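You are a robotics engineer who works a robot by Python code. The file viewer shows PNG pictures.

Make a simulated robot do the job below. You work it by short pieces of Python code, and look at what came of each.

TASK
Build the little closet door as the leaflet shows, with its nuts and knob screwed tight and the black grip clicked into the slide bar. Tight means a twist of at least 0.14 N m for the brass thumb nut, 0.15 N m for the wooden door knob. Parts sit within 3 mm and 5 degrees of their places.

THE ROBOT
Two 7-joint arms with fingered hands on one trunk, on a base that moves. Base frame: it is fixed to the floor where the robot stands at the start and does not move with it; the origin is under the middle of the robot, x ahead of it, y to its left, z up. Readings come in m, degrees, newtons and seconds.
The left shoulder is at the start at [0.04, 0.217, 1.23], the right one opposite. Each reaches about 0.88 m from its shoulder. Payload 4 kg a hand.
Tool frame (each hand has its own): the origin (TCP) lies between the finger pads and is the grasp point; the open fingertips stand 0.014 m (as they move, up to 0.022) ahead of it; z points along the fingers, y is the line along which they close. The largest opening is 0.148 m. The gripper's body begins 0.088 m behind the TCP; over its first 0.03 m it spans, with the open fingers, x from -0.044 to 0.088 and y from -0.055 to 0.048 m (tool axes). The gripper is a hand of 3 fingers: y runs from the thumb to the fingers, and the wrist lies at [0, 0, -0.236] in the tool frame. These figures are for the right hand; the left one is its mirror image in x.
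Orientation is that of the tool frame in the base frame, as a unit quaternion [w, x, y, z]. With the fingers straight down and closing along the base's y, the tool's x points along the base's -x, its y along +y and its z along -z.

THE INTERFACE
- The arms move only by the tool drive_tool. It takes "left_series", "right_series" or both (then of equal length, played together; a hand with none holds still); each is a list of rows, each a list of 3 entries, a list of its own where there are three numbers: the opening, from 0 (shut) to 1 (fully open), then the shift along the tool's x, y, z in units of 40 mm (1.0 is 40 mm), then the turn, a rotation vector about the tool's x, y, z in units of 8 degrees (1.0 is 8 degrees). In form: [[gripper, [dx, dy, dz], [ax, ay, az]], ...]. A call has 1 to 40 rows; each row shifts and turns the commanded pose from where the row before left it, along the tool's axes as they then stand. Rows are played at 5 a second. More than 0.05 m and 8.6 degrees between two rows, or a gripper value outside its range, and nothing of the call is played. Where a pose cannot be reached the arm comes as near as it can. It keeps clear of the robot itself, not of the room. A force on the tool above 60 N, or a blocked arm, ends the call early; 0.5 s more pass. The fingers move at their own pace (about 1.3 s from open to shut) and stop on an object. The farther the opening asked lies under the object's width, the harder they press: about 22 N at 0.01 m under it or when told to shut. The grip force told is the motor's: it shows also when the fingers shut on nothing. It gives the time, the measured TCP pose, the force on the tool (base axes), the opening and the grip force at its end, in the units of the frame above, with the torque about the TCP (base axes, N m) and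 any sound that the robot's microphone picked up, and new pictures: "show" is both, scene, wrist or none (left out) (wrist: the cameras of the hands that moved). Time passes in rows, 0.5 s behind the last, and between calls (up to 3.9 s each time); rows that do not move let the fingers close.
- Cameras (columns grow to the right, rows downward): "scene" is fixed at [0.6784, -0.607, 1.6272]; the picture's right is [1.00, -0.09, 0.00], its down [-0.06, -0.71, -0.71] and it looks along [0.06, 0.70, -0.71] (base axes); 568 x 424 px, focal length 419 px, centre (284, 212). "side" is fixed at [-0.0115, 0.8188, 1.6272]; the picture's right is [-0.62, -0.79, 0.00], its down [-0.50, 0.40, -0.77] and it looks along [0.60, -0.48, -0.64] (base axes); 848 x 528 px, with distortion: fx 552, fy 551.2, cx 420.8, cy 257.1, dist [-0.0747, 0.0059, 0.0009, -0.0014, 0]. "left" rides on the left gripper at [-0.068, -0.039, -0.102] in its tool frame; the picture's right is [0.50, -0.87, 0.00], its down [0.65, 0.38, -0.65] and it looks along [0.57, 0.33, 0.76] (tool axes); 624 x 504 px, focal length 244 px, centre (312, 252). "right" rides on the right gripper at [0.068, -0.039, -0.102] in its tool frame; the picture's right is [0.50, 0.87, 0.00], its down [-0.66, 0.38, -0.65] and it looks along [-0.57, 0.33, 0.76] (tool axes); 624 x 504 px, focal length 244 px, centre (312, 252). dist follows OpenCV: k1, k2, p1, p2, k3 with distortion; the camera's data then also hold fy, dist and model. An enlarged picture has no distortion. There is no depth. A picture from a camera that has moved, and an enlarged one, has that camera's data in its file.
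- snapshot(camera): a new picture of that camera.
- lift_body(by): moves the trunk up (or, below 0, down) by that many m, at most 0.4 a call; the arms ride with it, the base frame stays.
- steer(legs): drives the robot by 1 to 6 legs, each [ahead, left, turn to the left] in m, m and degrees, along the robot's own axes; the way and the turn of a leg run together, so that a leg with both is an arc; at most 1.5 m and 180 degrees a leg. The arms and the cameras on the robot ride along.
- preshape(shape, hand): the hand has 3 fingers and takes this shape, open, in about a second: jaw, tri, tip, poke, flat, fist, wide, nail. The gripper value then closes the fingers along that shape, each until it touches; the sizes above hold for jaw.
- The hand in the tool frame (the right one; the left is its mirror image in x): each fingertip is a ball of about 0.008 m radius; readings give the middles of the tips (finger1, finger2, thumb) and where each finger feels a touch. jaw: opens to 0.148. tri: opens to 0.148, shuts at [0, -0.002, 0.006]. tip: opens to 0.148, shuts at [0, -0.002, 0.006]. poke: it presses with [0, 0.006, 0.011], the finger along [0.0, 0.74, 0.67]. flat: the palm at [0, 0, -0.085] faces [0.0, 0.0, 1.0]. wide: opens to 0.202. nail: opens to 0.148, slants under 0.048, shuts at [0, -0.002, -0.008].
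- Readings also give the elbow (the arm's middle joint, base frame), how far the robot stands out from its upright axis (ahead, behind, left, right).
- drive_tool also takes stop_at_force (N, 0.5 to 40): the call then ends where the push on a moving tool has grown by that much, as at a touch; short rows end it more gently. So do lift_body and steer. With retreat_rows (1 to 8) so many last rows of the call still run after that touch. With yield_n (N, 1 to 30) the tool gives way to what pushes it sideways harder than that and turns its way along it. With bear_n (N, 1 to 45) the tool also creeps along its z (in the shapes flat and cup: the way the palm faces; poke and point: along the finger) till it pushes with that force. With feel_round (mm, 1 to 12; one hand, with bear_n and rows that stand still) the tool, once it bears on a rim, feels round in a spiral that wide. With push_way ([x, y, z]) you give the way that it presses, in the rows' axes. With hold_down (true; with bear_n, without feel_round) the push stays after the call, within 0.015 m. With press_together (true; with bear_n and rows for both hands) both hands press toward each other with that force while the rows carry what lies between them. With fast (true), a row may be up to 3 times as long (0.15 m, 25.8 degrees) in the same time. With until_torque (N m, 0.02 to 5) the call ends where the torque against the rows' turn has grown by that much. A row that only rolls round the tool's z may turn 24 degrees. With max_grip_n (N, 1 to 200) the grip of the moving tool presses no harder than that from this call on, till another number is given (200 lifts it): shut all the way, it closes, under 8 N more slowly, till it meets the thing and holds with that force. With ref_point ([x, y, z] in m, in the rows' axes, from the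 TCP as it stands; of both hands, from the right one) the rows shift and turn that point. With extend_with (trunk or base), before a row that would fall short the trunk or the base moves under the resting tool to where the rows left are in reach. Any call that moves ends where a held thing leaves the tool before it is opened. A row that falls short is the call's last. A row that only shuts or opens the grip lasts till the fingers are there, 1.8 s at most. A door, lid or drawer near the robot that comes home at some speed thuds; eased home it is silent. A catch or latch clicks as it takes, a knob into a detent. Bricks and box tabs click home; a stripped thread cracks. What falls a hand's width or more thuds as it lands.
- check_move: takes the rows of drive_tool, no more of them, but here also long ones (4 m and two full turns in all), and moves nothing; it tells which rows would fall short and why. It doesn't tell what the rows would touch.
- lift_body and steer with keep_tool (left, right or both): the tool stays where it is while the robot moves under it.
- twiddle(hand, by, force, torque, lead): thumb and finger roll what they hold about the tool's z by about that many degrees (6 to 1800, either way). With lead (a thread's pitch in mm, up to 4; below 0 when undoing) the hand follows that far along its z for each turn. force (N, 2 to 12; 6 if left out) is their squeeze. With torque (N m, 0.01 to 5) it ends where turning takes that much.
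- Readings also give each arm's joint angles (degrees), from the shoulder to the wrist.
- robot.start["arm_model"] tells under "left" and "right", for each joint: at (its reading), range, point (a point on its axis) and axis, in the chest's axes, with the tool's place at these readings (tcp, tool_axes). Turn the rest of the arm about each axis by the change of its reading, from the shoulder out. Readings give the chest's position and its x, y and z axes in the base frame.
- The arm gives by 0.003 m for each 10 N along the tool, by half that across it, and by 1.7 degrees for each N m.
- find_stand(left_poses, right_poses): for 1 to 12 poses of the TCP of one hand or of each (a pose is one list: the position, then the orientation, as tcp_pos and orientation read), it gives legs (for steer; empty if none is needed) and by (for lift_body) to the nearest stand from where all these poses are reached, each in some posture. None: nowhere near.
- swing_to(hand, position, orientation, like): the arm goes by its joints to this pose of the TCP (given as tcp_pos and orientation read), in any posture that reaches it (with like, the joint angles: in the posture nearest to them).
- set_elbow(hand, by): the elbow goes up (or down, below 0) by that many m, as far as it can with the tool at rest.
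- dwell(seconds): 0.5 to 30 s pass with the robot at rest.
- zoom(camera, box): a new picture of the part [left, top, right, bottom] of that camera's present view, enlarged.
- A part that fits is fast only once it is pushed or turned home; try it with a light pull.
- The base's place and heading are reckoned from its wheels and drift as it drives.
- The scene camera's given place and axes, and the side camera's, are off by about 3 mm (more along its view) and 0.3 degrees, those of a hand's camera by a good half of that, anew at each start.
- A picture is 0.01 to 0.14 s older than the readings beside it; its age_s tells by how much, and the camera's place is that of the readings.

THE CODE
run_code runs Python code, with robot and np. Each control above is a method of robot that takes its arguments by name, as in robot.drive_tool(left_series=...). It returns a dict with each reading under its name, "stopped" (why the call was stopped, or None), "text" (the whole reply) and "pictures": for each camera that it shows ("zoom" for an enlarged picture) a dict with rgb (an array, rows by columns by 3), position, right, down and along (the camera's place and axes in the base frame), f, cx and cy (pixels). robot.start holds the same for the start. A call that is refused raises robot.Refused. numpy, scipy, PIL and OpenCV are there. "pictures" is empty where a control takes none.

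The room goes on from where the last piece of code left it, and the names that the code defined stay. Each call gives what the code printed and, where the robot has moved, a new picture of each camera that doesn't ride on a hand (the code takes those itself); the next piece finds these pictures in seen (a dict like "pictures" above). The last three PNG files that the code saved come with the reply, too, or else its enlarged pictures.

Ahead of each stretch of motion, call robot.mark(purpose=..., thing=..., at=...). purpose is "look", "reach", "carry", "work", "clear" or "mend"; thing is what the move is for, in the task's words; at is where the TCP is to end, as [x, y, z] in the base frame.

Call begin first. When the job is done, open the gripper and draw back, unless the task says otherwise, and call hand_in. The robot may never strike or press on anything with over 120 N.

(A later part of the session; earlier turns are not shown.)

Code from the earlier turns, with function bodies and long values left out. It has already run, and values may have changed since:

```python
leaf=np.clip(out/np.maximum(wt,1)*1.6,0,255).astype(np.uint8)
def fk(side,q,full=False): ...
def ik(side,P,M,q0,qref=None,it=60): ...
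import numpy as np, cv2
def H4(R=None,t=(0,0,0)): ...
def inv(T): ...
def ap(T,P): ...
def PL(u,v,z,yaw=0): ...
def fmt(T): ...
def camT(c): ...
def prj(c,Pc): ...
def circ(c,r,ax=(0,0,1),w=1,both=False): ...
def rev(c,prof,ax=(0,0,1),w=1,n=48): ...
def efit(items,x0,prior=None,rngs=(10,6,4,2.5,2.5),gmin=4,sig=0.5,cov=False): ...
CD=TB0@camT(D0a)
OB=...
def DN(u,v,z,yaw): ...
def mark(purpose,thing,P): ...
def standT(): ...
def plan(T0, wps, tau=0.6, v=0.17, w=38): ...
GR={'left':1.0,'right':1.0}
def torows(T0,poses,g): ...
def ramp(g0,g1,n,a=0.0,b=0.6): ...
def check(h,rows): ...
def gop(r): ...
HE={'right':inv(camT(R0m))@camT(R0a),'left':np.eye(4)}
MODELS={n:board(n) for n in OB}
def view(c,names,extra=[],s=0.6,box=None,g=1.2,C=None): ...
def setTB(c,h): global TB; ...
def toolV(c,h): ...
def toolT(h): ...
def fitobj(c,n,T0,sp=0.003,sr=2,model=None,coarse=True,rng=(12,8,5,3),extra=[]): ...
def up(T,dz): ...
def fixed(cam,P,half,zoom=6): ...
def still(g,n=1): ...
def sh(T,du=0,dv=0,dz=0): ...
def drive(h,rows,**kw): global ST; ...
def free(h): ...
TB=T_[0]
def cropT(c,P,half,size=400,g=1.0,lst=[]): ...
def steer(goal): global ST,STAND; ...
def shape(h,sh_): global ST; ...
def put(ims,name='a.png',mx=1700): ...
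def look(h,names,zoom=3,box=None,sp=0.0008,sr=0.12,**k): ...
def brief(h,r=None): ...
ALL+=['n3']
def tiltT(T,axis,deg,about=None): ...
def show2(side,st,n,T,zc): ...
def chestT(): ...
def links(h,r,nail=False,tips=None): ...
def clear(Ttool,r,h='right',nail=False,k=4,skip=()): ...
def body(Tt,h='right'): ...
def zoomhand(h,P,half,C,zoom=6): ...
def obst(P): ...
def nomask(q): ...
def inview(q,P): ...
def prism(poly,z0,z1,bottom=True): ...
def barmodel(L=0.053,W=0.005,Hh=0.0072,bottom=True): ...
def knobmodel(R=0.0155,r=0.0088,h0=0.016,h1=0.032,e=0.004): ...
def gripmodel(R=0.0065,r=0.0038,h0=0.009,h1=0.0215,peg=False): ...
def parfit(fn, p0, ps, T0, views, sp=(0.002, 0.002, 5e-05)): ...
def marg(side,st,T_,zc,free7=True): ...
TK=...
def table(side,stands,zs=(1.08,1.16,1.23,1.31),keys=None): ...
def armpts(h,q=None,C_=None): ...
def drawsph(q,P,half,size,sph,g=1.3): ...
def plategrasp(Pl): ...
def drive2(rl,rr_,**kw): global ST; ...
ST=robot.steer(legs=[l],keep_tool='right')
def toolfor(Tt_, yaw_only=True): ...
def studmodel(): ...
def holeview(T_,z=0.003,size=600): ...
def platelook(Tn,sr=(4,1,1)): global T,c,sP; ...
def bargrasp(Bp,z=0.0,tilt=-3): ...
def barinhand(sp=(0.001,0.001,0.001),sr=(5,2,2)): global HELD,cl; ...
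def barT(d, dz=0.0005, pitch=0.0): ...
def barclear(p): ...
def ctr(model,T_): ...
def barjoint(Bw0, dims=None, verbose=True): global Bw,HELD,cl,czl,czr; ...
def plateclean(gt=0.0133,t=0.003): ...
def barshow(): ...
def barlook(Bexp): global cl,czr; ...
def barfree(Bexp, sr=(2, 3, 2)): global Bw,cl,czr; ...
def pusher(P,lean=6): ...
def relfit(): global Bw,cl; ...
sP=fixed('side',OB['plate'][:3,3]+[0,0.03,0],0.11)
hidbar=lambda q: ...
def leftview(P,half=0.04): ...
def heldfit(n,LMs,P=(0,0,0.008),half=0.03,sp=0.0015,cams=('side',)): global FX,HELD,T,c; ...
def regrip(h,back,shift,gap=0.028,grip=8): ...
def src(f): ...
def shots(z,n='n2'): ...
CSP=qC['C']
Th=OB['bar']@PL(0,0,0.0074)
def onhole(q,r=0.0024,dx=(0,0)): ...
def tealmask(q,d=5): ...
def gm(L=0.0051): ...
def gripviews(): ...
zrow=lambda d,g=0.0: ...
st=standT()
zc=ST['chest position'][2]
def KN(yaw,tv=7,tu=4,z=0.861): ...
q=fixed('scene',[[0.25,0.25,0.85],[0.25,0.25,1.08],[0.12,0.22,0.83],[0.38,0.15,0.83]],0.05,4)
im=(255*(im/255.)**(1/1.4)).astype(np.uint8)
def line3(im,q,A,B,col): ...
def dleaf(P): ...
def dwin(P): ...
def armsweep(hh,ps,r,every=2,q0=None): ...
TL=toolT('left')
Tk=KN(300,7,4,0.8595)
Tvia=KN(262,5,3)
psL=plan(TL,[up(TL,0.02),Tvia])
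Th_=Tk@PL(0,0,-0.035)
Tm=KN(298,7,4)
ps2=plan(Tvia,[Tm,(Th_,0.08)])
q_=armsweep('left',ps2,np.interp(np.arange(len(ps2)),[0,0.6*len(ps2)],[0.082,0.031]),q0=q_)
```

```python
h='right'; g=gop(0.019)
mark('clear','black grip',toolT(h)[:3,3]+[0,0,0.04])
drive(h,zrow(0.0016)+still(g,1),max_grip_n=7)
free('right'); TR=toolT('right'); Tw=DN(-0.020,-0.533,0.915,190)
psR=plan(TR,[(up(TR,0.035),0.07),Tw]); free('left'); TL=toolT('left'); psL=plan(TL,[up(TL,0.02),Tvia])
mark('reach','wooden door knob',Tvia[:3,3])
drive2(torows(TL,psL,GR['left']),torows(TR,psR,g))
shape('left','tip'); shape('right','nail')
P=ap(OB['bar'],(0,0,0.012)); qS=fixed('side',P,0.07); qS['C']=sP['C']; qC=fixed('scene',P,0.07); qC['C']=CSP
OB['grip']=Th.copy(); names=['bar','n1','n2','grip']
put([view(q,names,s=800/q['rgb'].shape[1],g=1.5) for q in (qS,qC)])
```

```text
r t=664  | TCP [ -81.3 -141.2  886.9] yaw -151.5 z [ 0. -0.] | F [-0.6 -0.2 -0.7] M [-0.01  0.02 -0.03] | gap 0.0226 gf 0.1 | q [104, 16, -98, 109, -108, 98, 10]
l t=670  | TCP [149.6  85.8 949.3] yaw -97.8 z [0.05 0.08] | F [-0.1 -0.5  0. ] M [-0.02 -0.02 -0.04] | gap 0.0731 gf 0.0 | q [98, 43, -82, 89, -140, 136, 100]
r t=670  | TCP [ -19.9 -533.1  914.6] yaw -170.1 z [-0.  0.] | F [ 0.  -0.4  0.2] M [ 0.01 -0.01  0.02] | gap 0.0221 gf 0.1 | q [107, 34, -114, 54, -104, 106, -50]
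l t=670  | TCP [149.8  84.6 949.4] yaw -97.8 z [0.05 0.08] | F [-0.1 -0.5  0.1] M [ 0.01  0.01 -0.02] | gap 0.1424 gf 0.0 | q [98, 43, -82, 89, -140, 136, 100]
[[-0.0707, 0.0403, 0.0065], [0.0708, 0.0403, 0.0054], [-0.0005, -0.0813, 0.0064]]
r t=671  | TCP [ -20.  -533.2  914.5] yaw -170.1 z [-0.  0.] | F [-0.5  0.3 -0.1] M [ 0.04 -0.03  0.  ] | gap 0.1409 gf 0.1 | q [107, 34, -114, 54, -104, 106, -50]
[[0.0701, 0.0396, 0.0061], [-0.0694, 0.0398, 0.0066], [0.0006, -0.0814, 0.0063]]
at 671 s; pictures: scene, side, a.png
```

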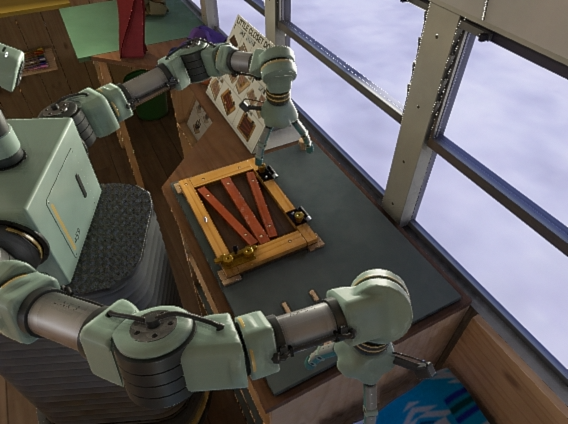

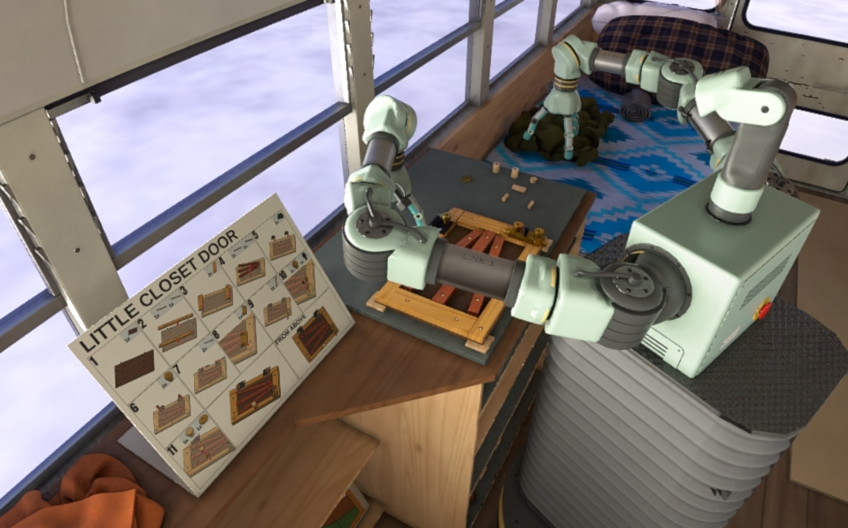

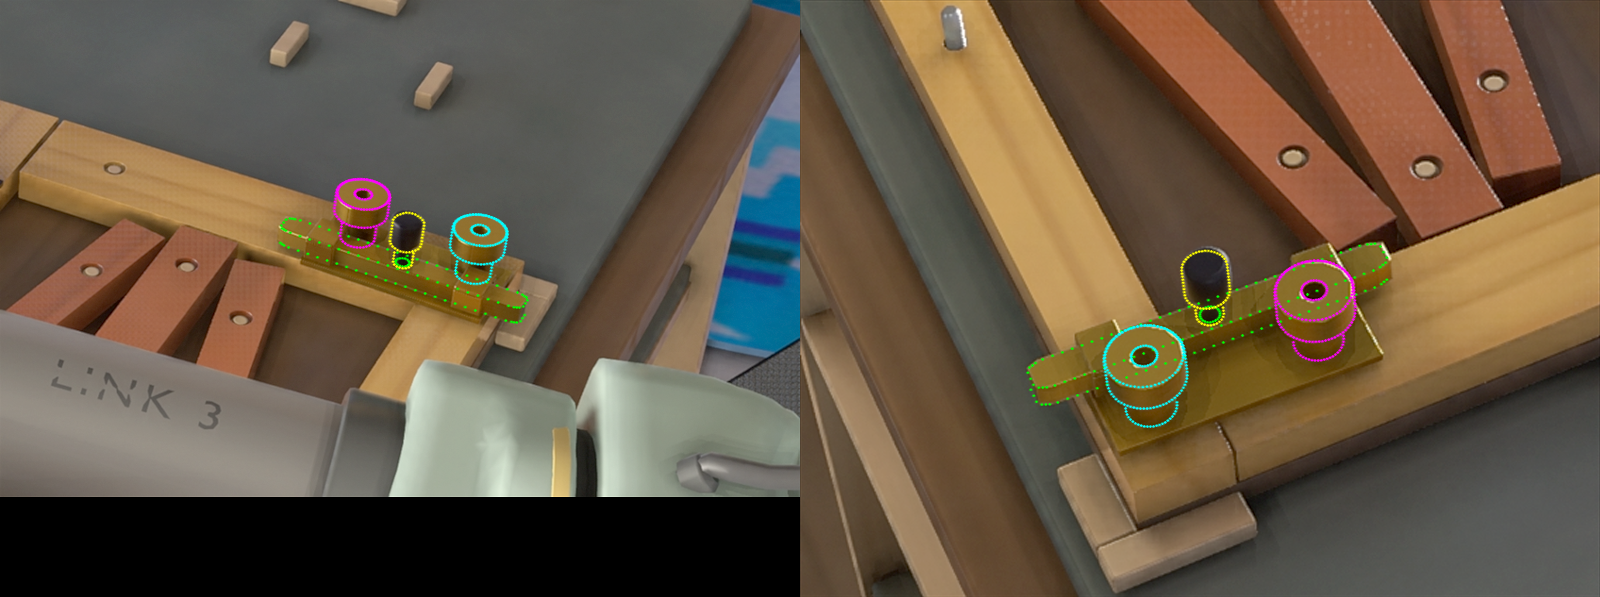

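```python
h='left'; print('elbow',np.round(ap(TB,ST['left_elbow']),3))
W_=ap(Tk,(0,0,-0.236))
for ez in (1.03,1.08,1.13):
    fa=np.array([np.array([0.02,0.28,ez])*(1-s)+W_*s for s in np.linspace(0,1,12)]); print(ez,np.round((dleaf(fa).min()-0.06)*1000))
free(h); T0=toolT(h); ps=plan(T0,[Tm,(Th_,0.07)],v=0.14); rows=torows(T0,ps,ramp(1.0,gop(0.031),len(ps),0,0.5)); k=check(h,rows); assert 'every row is in reach' in k['text']
mark('reach','wooden door knob',Tk[:3,3]); drive(h,rows); print('elbow',np.round(ap(TB,ST['left_elbow']),3))
c=look(h,['panel','r1','stB','h1','n3','b1','bM'],sp=0.002,sr=0.3)
Tn=fitobj(c,'knob',OB['knob'],(0.003,0.003,0.0003),(0.01,0.01,0.01))
print('tool by vision',fmt(toolV(c,h)),' by joints',fmt(toolT(h)))
q=fixed('scene',ap(Tn,(0,0,0.02)),0.06)
put([view(c,['panel','r1','stB','h1','n3'],[(MODELS['knob'],Tn)],0.36),cropT(nomask(c),ap(Tn,(0,0,0.016)),0.035,520,1.3,[(MODELS['knob'],Tn)]),cropT(q,ap(Tn,(0,0,0.02)),0.05,500,1.3,[(MODELS['knob'],Tn)])])
```

```text
elbow [0.013 0.315 1.12 ]
1.03 22.0
1.08 25.0
1.13 26.0
check: every row is in reach
left fingertips at the last pose, as now bent (base frame): [[0.821, 0.371, 0.878], [0.905, 0.482, 0.895], [0.764, 0.499, 0.895]]
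l t=674  | TCP [281.2 176.4 893.5] yaw -59.3 z [0.07 0.13] | F [-0.  -0.5  0.5] M [-0.01  0.02  0.01] | gap 0.0456 gf 0.1 | q [94, 39, -85, 53, -142, 122, 114]
elbow [0.021 0.286 1.097]
no landmarks
knob [280.49 175.24 830.20]mm yaw -0.00 ry -0.00 rx -0.00 n 93 inl 0.83 med 0.21 sd [0.11 0.04 0.18] [0.01 0.01 0.01]
tool by vision [280.35 174.18 891.98]mm yaw 30.04 ry -6.92 rx -175.62  by joints [280.35 174.18 891.98]mm yaw 30.04 ry -6.92 rx -175.62
at 674 s; pictures: scene, side, a.png
```

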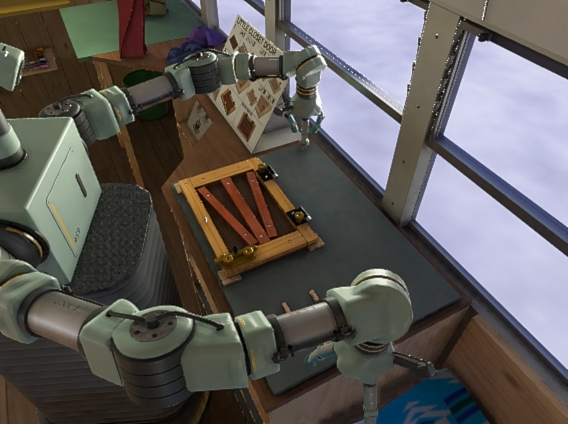

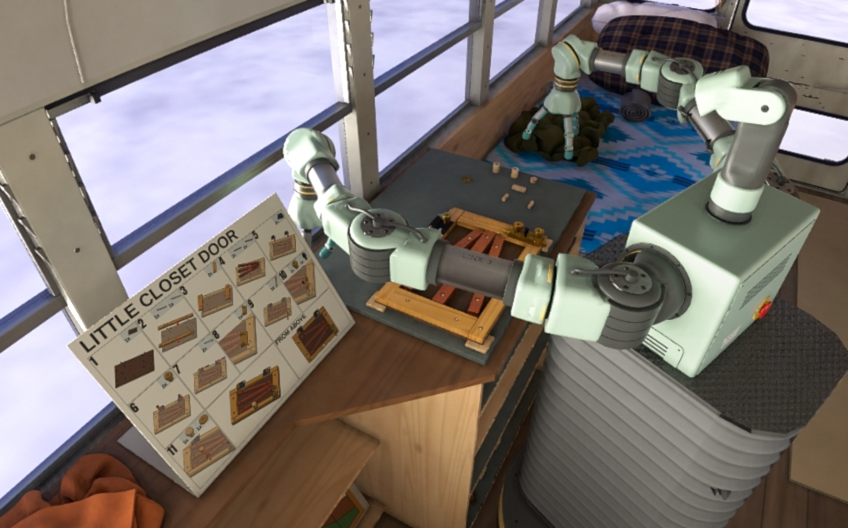

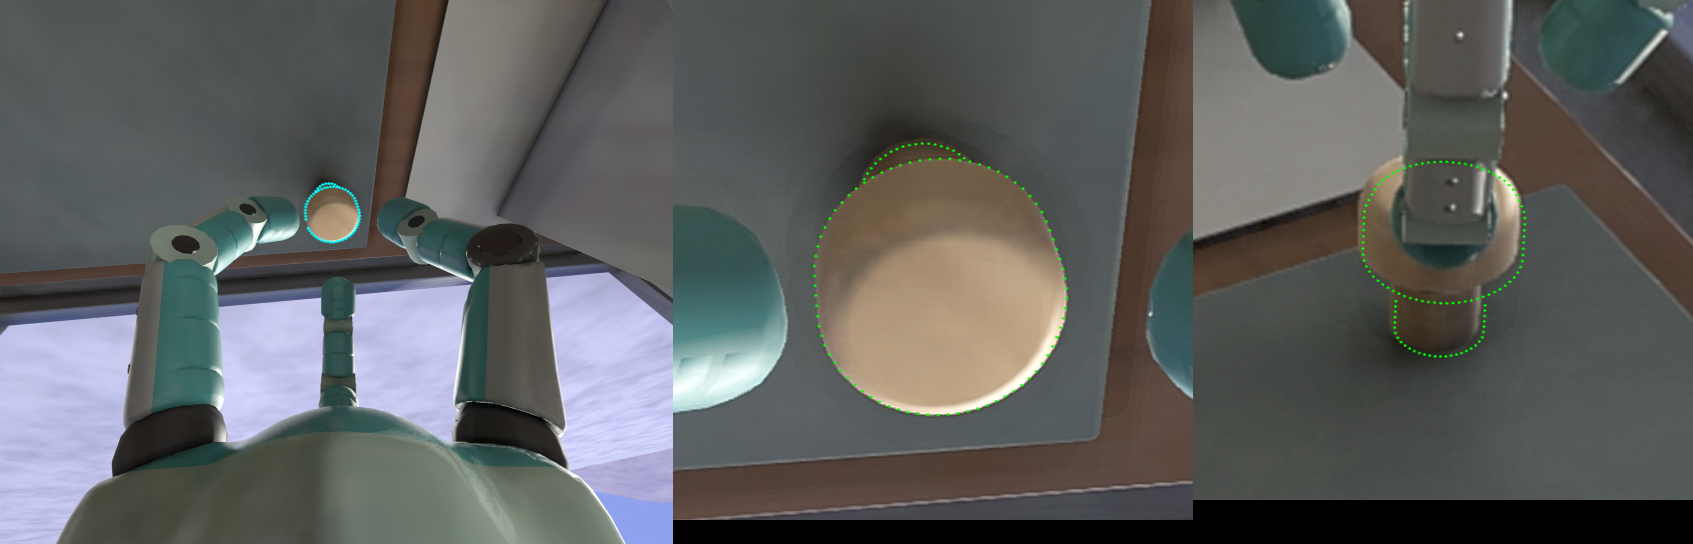

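```python
tips=np.array(ST['left_fingertips']); print(tips); Tv=toolV(c,h); im=c['rgb'].copy()
for t in tips:
    Pc=ap(inv(c['C'])@Tv,t); uv=prj(c,Pc[None])[0]; cv2.circle(im,(int(uv[0]),int(uv[1])),int(c['f']*0.008/np.linalg.norm(Pc)),(255,0,0),2)
print(fmt(HE['left']),fmt(HE['right']))
put(im[400:1050,550:1350])
```

```text
[[-0.0269  0.0152  0.0062]
 [ 0.0275  0.0147  0.0064]
 [ 0.0002 -0.0307  0.0058]]
[-1.22 0.12 -3.44]mm yaw -0.06 ry 0.10 rx 0.09 [-0.00 1.26 -2.88]mm yaw 0.00 ry 0.17 rx -0.10
at 674 s; pictures: a.png
```

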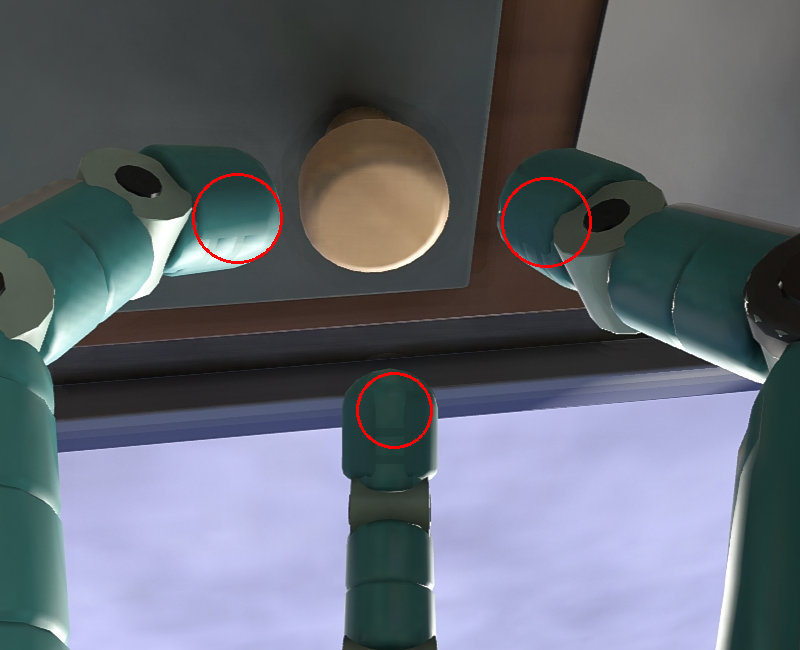

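```python
free(h); T0=toolV(c,h); Tg=H4(T0[:3,:3],(0,0,0)); Tg[:3,3]=ap(Tn,(0,0,0.0238))-Tg[:3,:3]@np.array([0,0,0.006])
mark('reach','wooden door knob',Tg[:3,3])
drive(h,torows(T0,plan(T0,[(Tg@PL(0,0,-0.017),0.05),(Tg,0.05)],tau=0.4),GR[h])+still(0.0,2),max_grip_n=8); print(ST[h+'_fingertips'])
c=look(h,[]); c['C']=TB@camT(c)@HE[h]; Tv=toolV(c,h)
Tn2=fitobj(c,'knob',Tn,(0.002,0.002,0.001),(0.3,0.3,0.01)); HK=inv(Tv)@Tn2; print('held',fmt(HK))
q=fixed('scene',ap(Tn,(0,0,0.02)),0.06)
put([cropT(nomask(c),ap(Tn2,(0,0,0.016)),0.035,600,1.3,[(MODELS['knob'],Tn2)]),cropT(q,ap(Tn,(0,0,0.02)),0.05,600,1.3,[(MODELS['knob'],OB['knob'])])])
```

```text
l t=677  | TCP [280.4 175.2 862. ] yaw -59.4 z [0.07 0.13] | F [0.6 0.2 0. ] M [0.03 0.01 0.02] | gap 0.0274 gf 8.3 | q [90, 40, -83, 54, -142, 118, 117]
    left_touch: [[-0.0146, 0.0086, 0.0067], [0.0137, 0.008, 0.0055], [0.0002, -0.0143, 0.0059]]
[[-0.0186, 0.0106, 0.006], [0.0167, 0.0103, 0.0062], [0.0001, -0.0206, 0.0061]]
knob [277.99 174.38 832.30]mm yaw 0.00 ry 0.02 rx 0.30 n 54 inl 0.91 med 0.35 sd [0.18 0.1  0.25] [0.24 0.19 0.01]
held [-4.59 1.35 29.38]mm yaw 30.53 ry -3.74 rx 172.89
at 677 s; pictures: scene, side, a.png
```

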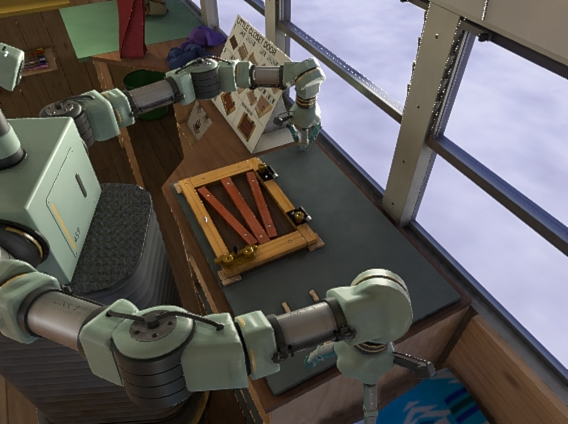

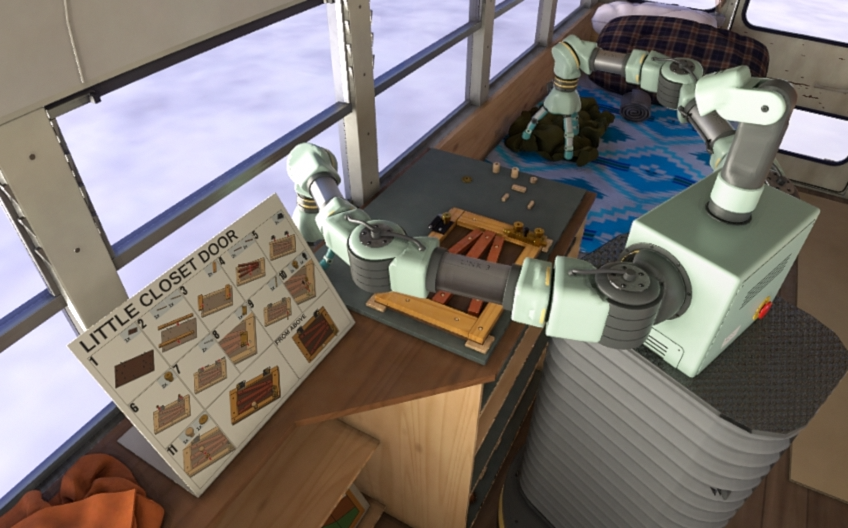

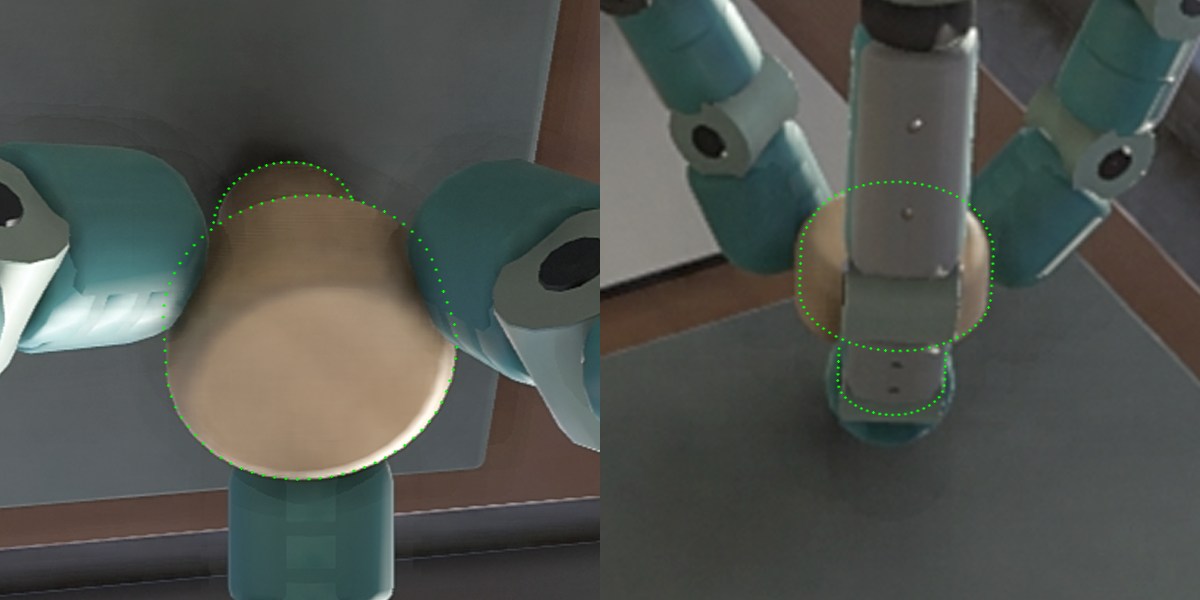

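```python
for side,keys in (('left',['sK']),('right',['washer','sK'])):
    table(side,[(-0.461,0.035,0),(-0.48,0.0,0),(-0.495,0,0),(-0.495,-0.02,2),(-0.51,-0.02,3),(-0.49,0.02,3)],zs=(1.076,),keys=keys)
NEW=(-0.495,-0.005,2.0); s0=standT(); M_=PL(s0[0],s0[1],0,s0[2])@inv(PL(NEW[0],NEW[1],0,NEW[2]))
def knobtool(P,yaw):
    # tool pose that holds the knob upright with its foot at P
    for _ in range(1):
        T=PL(*P)@inv(HK); y=np.degrees(np.arctan2(T[1,1],T[0,1])); return PL(*P,yaw-y)@inv(HK)
Twait=knobtool((0.015,0.145,0.892),195); print(fmt(Twait)); Tw0=M_@Twait; print(fmt(Tw0)); print('right after the turn',fmt(inv(M_)@toolT('right')))
free(h); T0=toolT(h); Ta=sh(T0,-0.004,-0.008,0.025); Tb=tiltT(sh(T0,-0.04,-0.055,0.06),(0,0,1),-12); 
ps=plan(T0,[(Ta,0.08),Tb,Tw0],v=0.16,w=42); armsweep(h,ps,0.021); print([np.round(ap(p@HK,(0,0,0)),3).tolist() for p in ps[::2]])
```

```text
left ['sK']
(-0.461, 0.035, 0) 1.076 [29]
(-0.48, 0.0, 0) 1.076 [28]
(-0.495, 0, 0) 1.076 [31]
(-0.495, -0.02, 2) 1.076 [30]
(-0.51, -0.02, 3) 1.076 [34]
(-0.49, 0.02, 3) 1.076 [31]
right ['washer', 'sK']
(-0.461, 0.035, 0) 1.076 [46, 20]
(-0.48, 0.0, 0) 1.076 [45, 28]
(-0.495, 0, 0) 1.076 [36, 31]
(-0.495, -0.02, 2) 1.076 [43, 32]
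(-0.51, -0.02, 3) 1.076 [36, 34]
(-0.49, 0.02, 3) 1.076 [43, 25]
[14.46 143.75 921.73]mm yaw -75.51 ry -6.81 rx -175.74
[62.59 -49.60 921.73]mm yaw -100.99 ry -6.81 rx -175.74
right after the turn [147.87 -327.44 914.72]mm yaw -54.61 ry 0.04 rx 179.95
0 [0.279 0.173 0.865] [  95   38  -97   51 -128  111  120] e0.000 leaf 31 win 30 [('mat', 17.9)] elbow [0.02 0.28 1.1 ]
2 [0.271 0.162 0.885] [ 101   38 -106   54 -120  108  123] e0.000 leaf 37 win 38 [('mat', 38.3)] elbow [0.02 0.28 1.12]
4 [0.246 0.128 0.913] [ 106   38 -108   64 -119  109  122] e0.000 leaf 46 win 65 [('mat', 66.5)] elbow [0.01 0.28 1.15]
6 [0.218 0.099 0.922] [ 108   39 -108   74 -117  107  116] e0.000 leaf 70 win 99 [('mat', 75.3)] elbow [0.01 0.29 1.16]
8 [0.193 0.075 0.922] [ 108   40 -107   82 -116  104  108] e0.000 leaf 94 win 135 [('h1tube', 56.5)] elbow [0.01 0.3  1.16]
10 [0.168 0.051 0.922] [ 109   40 -106   88 -115  102   98] e0.000 leaf 123 win 160 [('h1tube', 47.7)] elbow [0.01 0.3  1.16]
12 [0.144 0.028 0.922] [ 109   39 -105   93 -114  100   88] e0.000 leaf 153 win 184 [('stB', 52.8)] elbow [0.01 0.3  1.16]
14 [0.119 0.004 0.922] [ 108   38 -103   96 -112   98   77] e0.000 leaf 165 win 200 [('stB', 52.5)] elbow [0.01 0.29 1.16]
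16 [ 0.094 -0.02   0.922] [ 108   37 -102   99 -110   96   65] e0.000 leaf 183 win 218 [('stB', 53.1)] elbow [0.01 0.28 1.16]
18 [ 0.071 -0.042  0.922] [ 108   34 -101  100 -108   95   54] e0.000 leaf 205 win 231 [('b1', 52.8)] elbow [0.01 0.26 1.16]
20 [ 0.063 -0.05   0.922] [ 107   34 -101  101 -107   95   50] e0.000 leaf 207 win 231 [('b1', 52.5)] elbow [0.01 0.26 1.16]
[[0.278, 0.174, 0.835], [0.27, 0.162, 0.855], [0.244, 0.129, 0.883], [0.217, 0.1, 0.892], [0.193, 0.076, 0.892], [0.168, 0.053, 0.892], [0.143, 0.029, 0.892], [0.119, 0.005, 0.892], [0.094, -0.019, 0.892], [0.072, -0.041, 0.892], [0.064, -0.049, 0.892]]
at 677 s; pictures: none, as the robot has not moved
```

```python
NEW=(-0.495,-0.02,2.0); M_=PL(s0[0],s0[1],0,s0[2])@inv(PL(NEW[0],NEW[1],0,NEW[2])); Tw0=M_@Twait
ps=plan(T0,[(Ta,0.08),Tb,Tw0],v=0.16,w=42); rows=torows(T0,ps,0.0); k=check(h,rows); assert 'every row is in reach' in k['text']
mark('carry','wooden door knob',Tw0[:3,3]); drive(h,rows,max_grip_n=10)
assert ST['left_finger_gap']>0.02
mark('reach','washer',(inv(M_)@toolT('right'))[:3,3]); steer(NEW); brief('left')
h='right'; c=look(h,ALL+['hold1','hold2'],sp=0.01,sr=1); setTB(c,h); print(standT(),fmt(toolT('right')),fmt(toolT('left')))
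put([view(c,ALL+['hold1','hold2'],s=0.7)])
```

```text
check: every row is in reach
left fingertips at the last pose, as now bent (base frame): [[0.705, 0.19, 0.914], [0.712, 0.155, 0.918], [0.739, 0.178, 0.919]]
l t=682  | TCP [ 69.9 -35.4 921.5] yaw 169.8 z [ 0.05 -0.13] | F [-0.8  0.4 -0.1] M [-0.02 -0.02  0.  ] | gap 0.0269 gf 9.8 | q [98, 37, -86, 102, -120, 108, 44]
    left_touch: [[-0.0144, 0.0077, 0.0073], [0.0127, 0.0072, 0.0057], [0.0001, -0.0157, 0.0063]]
r t=684  | TCP [ 146.1 -345.1  914.7] yaw -144.9 z [-0. -0.] | F [-0.3  0.8 -0.3] M [-0.02 -0.03 -0.02] | gap 0.1478 gf 0.0 | q [107, 34, -114, 54, -104, 106, -50]
[-0.023, -0.0612, 25.49] [-0.491  -0.0218  2.1145]
l t=684  | TCP [ 16.6 143.6 922.1] yaw -164.8 z [ 0.1 -0.1] | F [0.3 0.3 0.4] M [ 0.    0.01 -0.01] | gap 0.027 gf 9.6 | q [98, 37, -86, 102, -120, 108, 44]
    left_touch: [[-0.0141, 0.0085, 0.0072], [0.0137, 0.0069, 0.0062], [-0.0005, -0.0148, 0.0065]]
locate: cam shift [ 0.81 -0.44 -0.85] rot [ 0.08 -0.2   0.09] n 552 inl 0.72 med 0.48 sd [0.16 0.23 0.16] [0.048 0.023 0.013]
TB [-659.23 83.28 -2.22]mm yaw -22.89 ry 0.00 rx 0.00
[-0.4904 -0.0233  2.2093] [147.79 -344.37 913.42]mm yaw -54.71 ry -0.04 rx 179.88 [14.71 141.27 921.16]mm yaw -75.26 ry -7.07 rx -175.68
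at 684 s; pictures: scene, side, a.png
```

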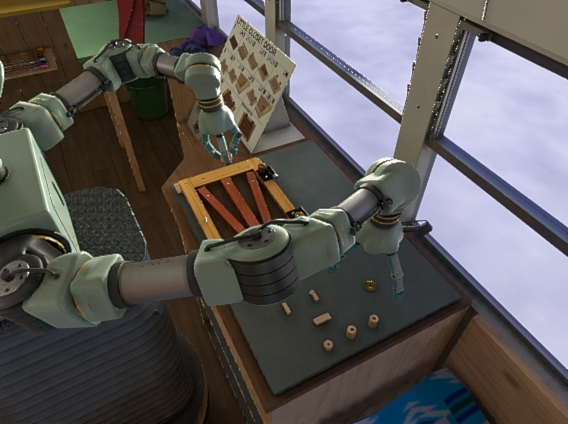

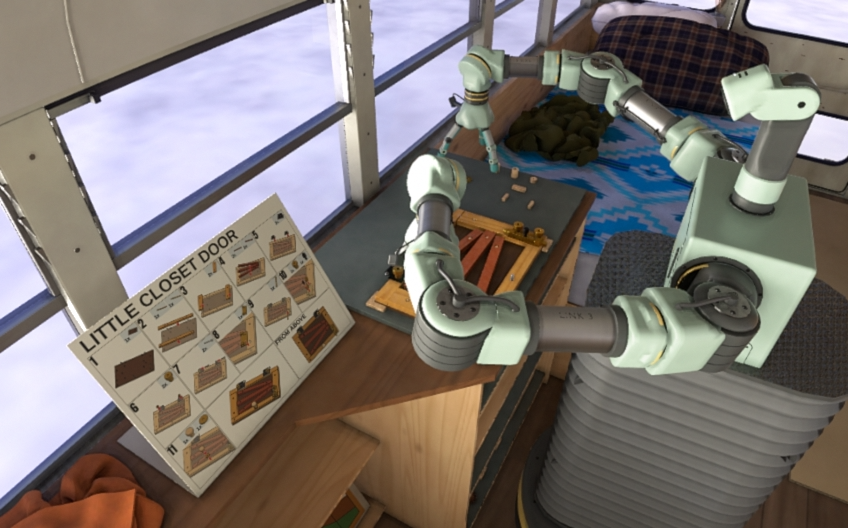

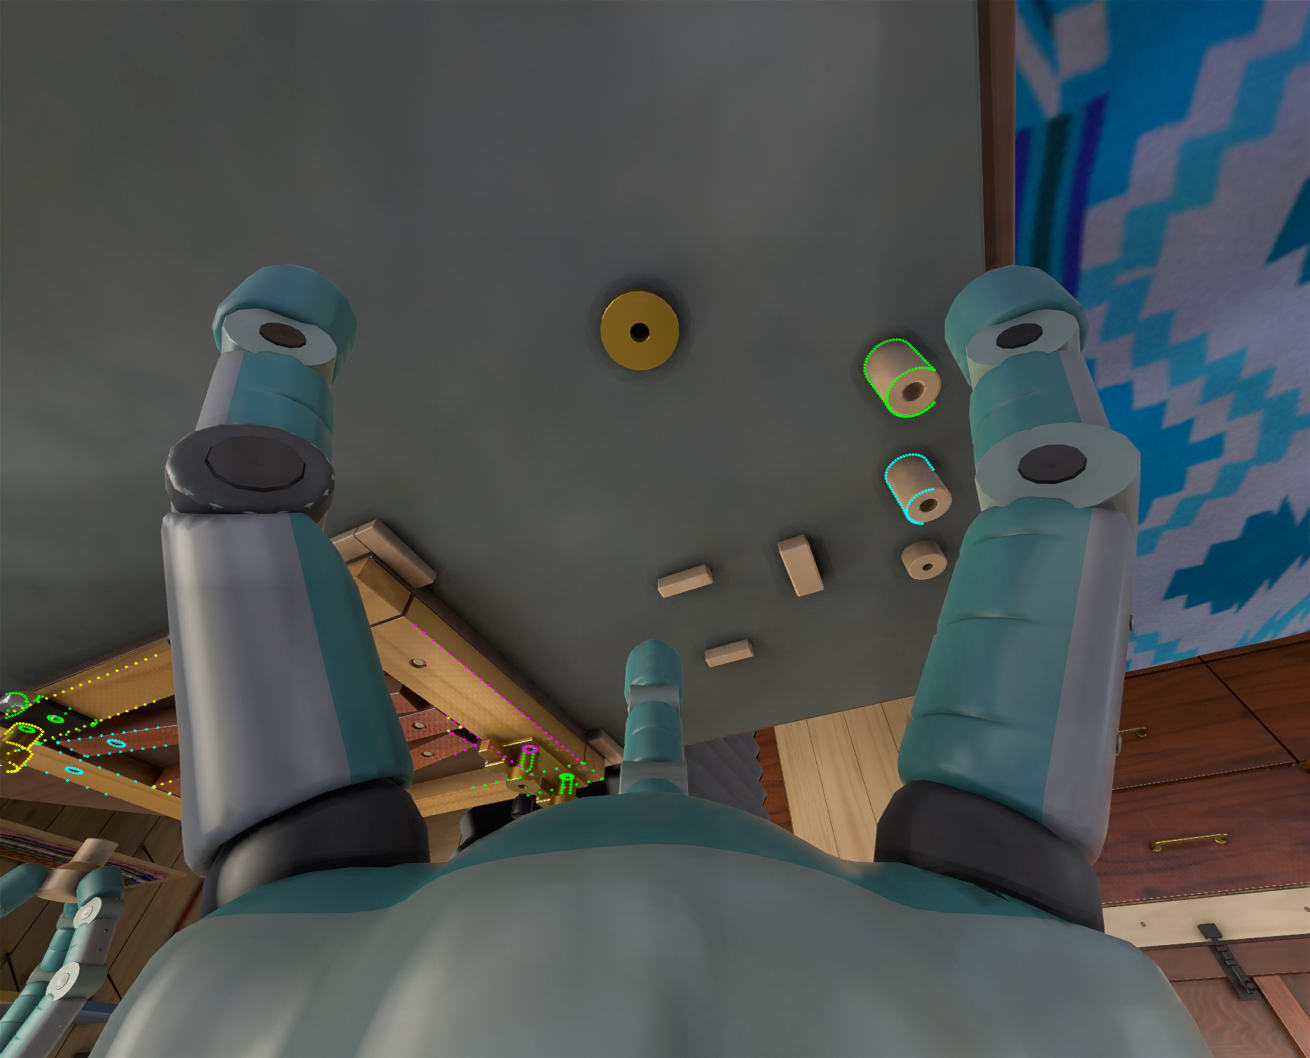

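```python
def washermodel(R=0.014,t=0.004,r=0.0034): return [rev((0,0,0),[(R,0),(R,t-0.0003),(R-0.0003,t)]),circ((0,0,t),R-0.0002,w=0.7),circ((0,0,t),r,w=1.5)]
W0=PL(0.1608,-0.3452,0.830)
qw=fixed('scene',ap(W0,(0,0,0.002)),0.025); qw2=fixed('side',ap(W0,(0,0,0.002)),0.025); cz=zoomhand('right',ap(W0,(0,0,0.002)),0.025,c['C'])
for q in (cz,qw,qw2):
    x,info=efit([(q,lambda x: washermodel(x[2],x[3],x[4]),lambda x: inv(q['C'])@W0@PL(x[0],x[1],0))],[0,0,0.014,0.004,0.0034],lambda x:(np.array(x)-[0,0,0.014,0.004,0.0034])/[.003,.003,.001,.001,.001],(12,8,5,3,2)) if False else (None,None)
    Tq=fitobj(q,'washer',W0,(0.003,0.003,0.0002),0.01,model=washermodel())
    if q is cz: Tn=Tq
MODELS['washer']=washermodel(); OB['washer']=Tn
put([cropT(q,ap(Tn,(0,0,0.002)),0.022,550,1.4,[(MODELS['washer'],Tn)]) for q in (cz,qw,qw2)])
```

```text
washer [160.79 -344.84 830.29]mm yaw -0.00 ry 0.00 rx 0.00 n 185 inl 0.72 med 0.47 sd [0.05 0.03 0.14] [0.01 0.01 0.01]
washer [161.04 -344.97 830.02]mm yaw 0.00 ry -0.00 rx 0.00 n 131 inl 0.8 med 0.29 sd [0.13 0.12 0.2 ] [0.01 0.01 0.01]
washer [160.62 -345.40 830.00]mm yaw -0.00 ry -0.00 rx -0.00 n 68 inl 0.93 med 0.27 sd [0.19 0.33 0.2 ] [0.01 0.01 0.01]
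at 684 s; pictures: a.png
```

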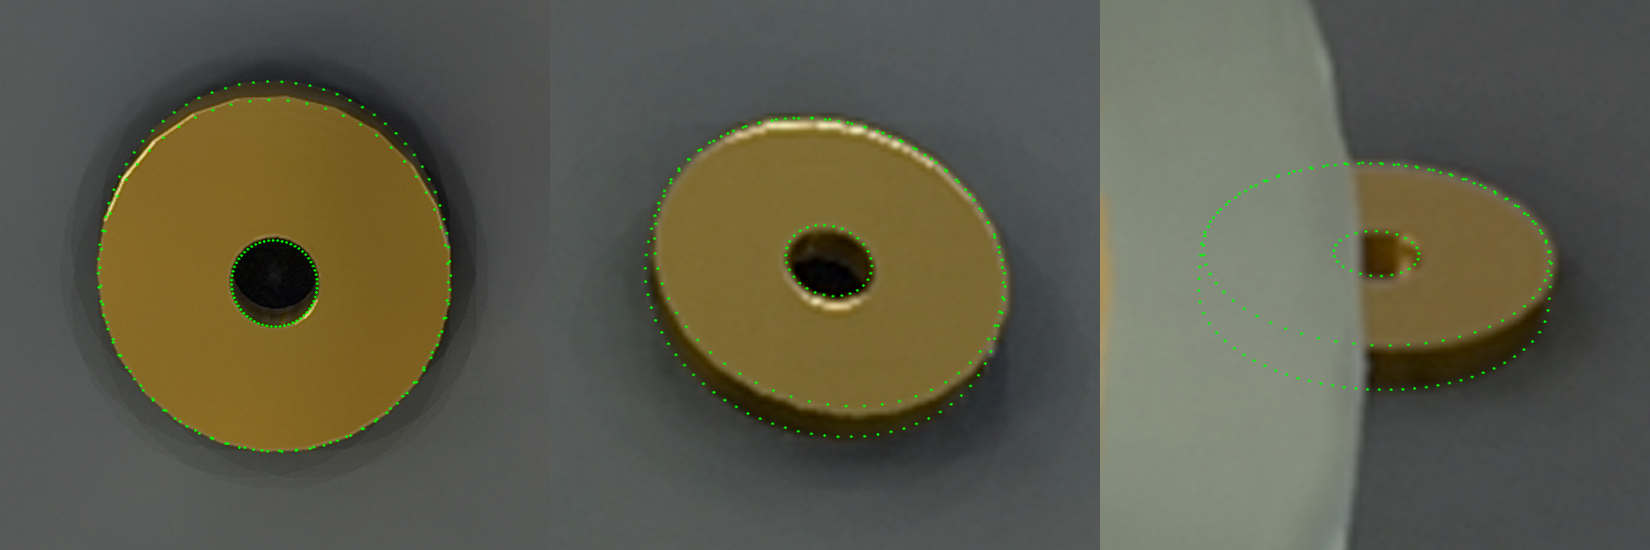

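```python
free(h); T0=toolV(c,h); uw,vw=Tn[:2,3]; Tg=DN(uw,vw,0.851,205); g=gop(0.028)
ps=plan(T0,[(up(Tg,0.025),0.05),(Tg,0.04)]); rows=torows(T0,ps,ramp(1.0,g,len(ps),0,0.6)); k=check(h,rows); assert 'every row is in reach' in k['text']
mark('reach','washer',(uw,vw,0.832)); drive(h,rows,max_grip_n=6); tips=np.array(ST[h+'_fingertips']); print(tips)
c=look(h,['hold1','hold2','r2','stB']); Tn=fitobj(c,'washer',Tn,(0.003,0.003,0.0003),0.01); Tv=toolV(c,h); print(fmt(Tv)); print('washer in tool',np.round(ap(inv(Tv),Tn[:3,3])*1000,1))
put([view(c,['hold1','hold2'],[(MODELS['washer'],Tn)],s=0.45),cropT(nomask(c),ap(Tn,(0,0,0.002)),0.04,680,1.4,[(MODELS['washer'],Tn)])])
```

```text
check: every row is in reach
right fingertips at the last pose, as now bent (base frame): [[0.947, -0.154, 0.847], [0.841, -0.059, 0.847], [0.977, -0.015, 0.847]]
r t=686  | TCP [ 160.9 -345.9  851.1] yaw -154.9 z [-0.01 -0.  ] | F [-0.1 -0.3 -0.5] M [-0.01  0.    0.05] | gap 0.0398 gf 0.1 | q [100, 32, -112, 49, -104, 100, -39]
[[ 0.0231  0.0129 -0.0084]
 [-0.023   0.0134 -0.0081]
 [ 0.0002 -0.0302 -0.0084]]
locate: cam shift [ 0.15 -0.14 -0.32] rot [-0.02 -0.03  0.01] n 11 inl 1.0 med 0.07 sd [0.48 0.36 0.33] [0.102 0.105 0.113]
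washer [161.07 -345.04 830.35]mm yaw -0.00 ry 0.00 rx 0.00 n 170 inl 0.84 med 0.37 sd [0.1  0.07 0.18] [0.01 0.01 0.01]
[160.35 -344.80 850.86]mm yaw -65.13 ry 0.08 rx 179.72
washer in tool [ 0.5 -0.7 20.5]
at 686 s; pictures: scene, side, a.png
```

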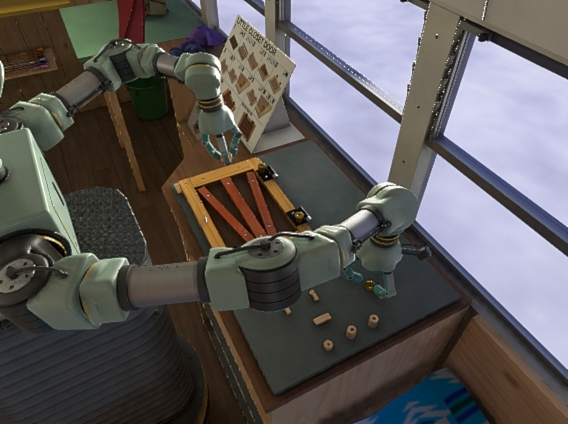

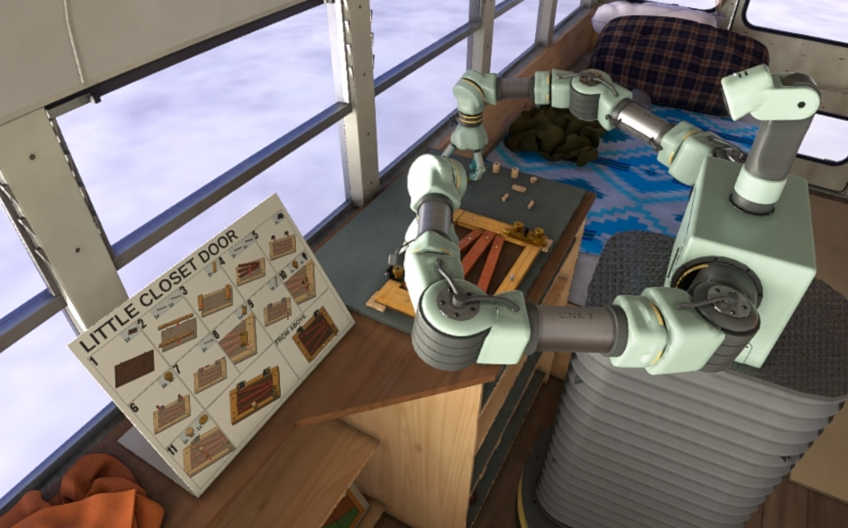

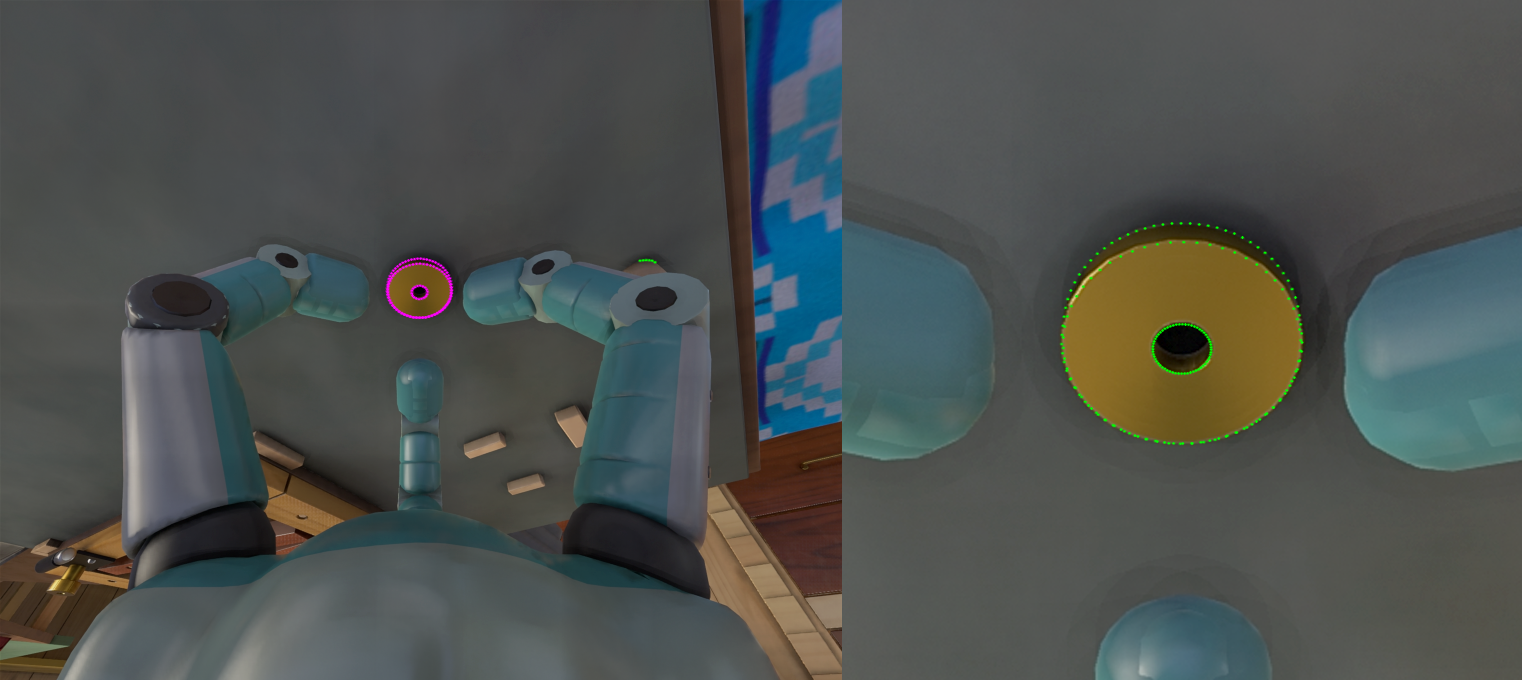

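```python
free(h); T0=toolV(c,h); T1=T0@PL(0.0005,0.0013,0.014); T2=T0@PL(0.0005,0.0013,0.024)
drive(h,torows(T0,plan(T0,[(T1,0.025),(T2,0.010)],tau=0.2),GR[h]),stop_at_force=2.2)
drive(h,still(0.0,3),max_grip_n=6,bear_n=2.5); print(ST[h+'_fingertips'])
c=look(h,[]); c['C']=TB@camT(c)@HE[h]; Tn2=fitobj(tealmask(nomask(c),3),'washer',Tn,(0.003,0.003,0.002),(3,3,0.01)); Tv=toolV(c,h); HELD=inv(Tv)@Tn2; print(fmt(HELD))
q=fixed('scene',ap(Tn,(0,0,0.002)),0.04)
put([cropT(nomask(c),ap(Tn2,(0,0,0.002)),0.035,640,1.4,[(MODELS['washer'],Tn2)]),cropT(q,ap(Tn,(0,0,0.002)),0.035,640,1.4,[(MODELS['washer'],OB['washer'])])])
```

```text
r t=689 stopped in row 9 (right hand): the force on the tool changed by as muc | TCP [ 160.5 -347.6  829.2] yaw -155.0 z [-0.01 -0.  ] | F [ 0.4 -0.8  1.2] M [-0.01 -0.03 -0.01] | gap 0.0406 gf 0.1 | q [97, 33, -111, 50, -104, 97, -38]
    right_touch: [[0.0218, 0.0091, 0.0002], -, [0.0003, -0.0281, 0.0]]
r t=690  | TCP [ 160.1 -347.3  829.4] yaw -154.9 z [-0.01 -0.  ] | F [0.1 0.2 2.8] M [ 0.01 -0.   -0.01] | gap 0.0231 gf 4.9 | q [97, 33, -111, 50, -104, 97, -38]
    right_touch: [[0.0109, 0.0064, -0.0043], [-0.0112, 0.0067, -0.0037], [0.0009, -0.0152, -0.0039]]
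[[0.0157, 0.0087, -0.0092], [-0.016, 0.0095, -0.0075], [-0.0005, -0.0209, -0.0089]]
washer [160.55 -346.51 830.18]mm yaw 0.00 ry 0.81 rx 0.32 n 117 inl 0.82 med 0.28 sd [0.31 0.22 0.44] [0.46 0.52 0.01]
[0.36 -1.42 -0.95]mm yaw -65.03 ry -0.56 rx -179.66
at 690 s; pictures: scene, side, a.png
```

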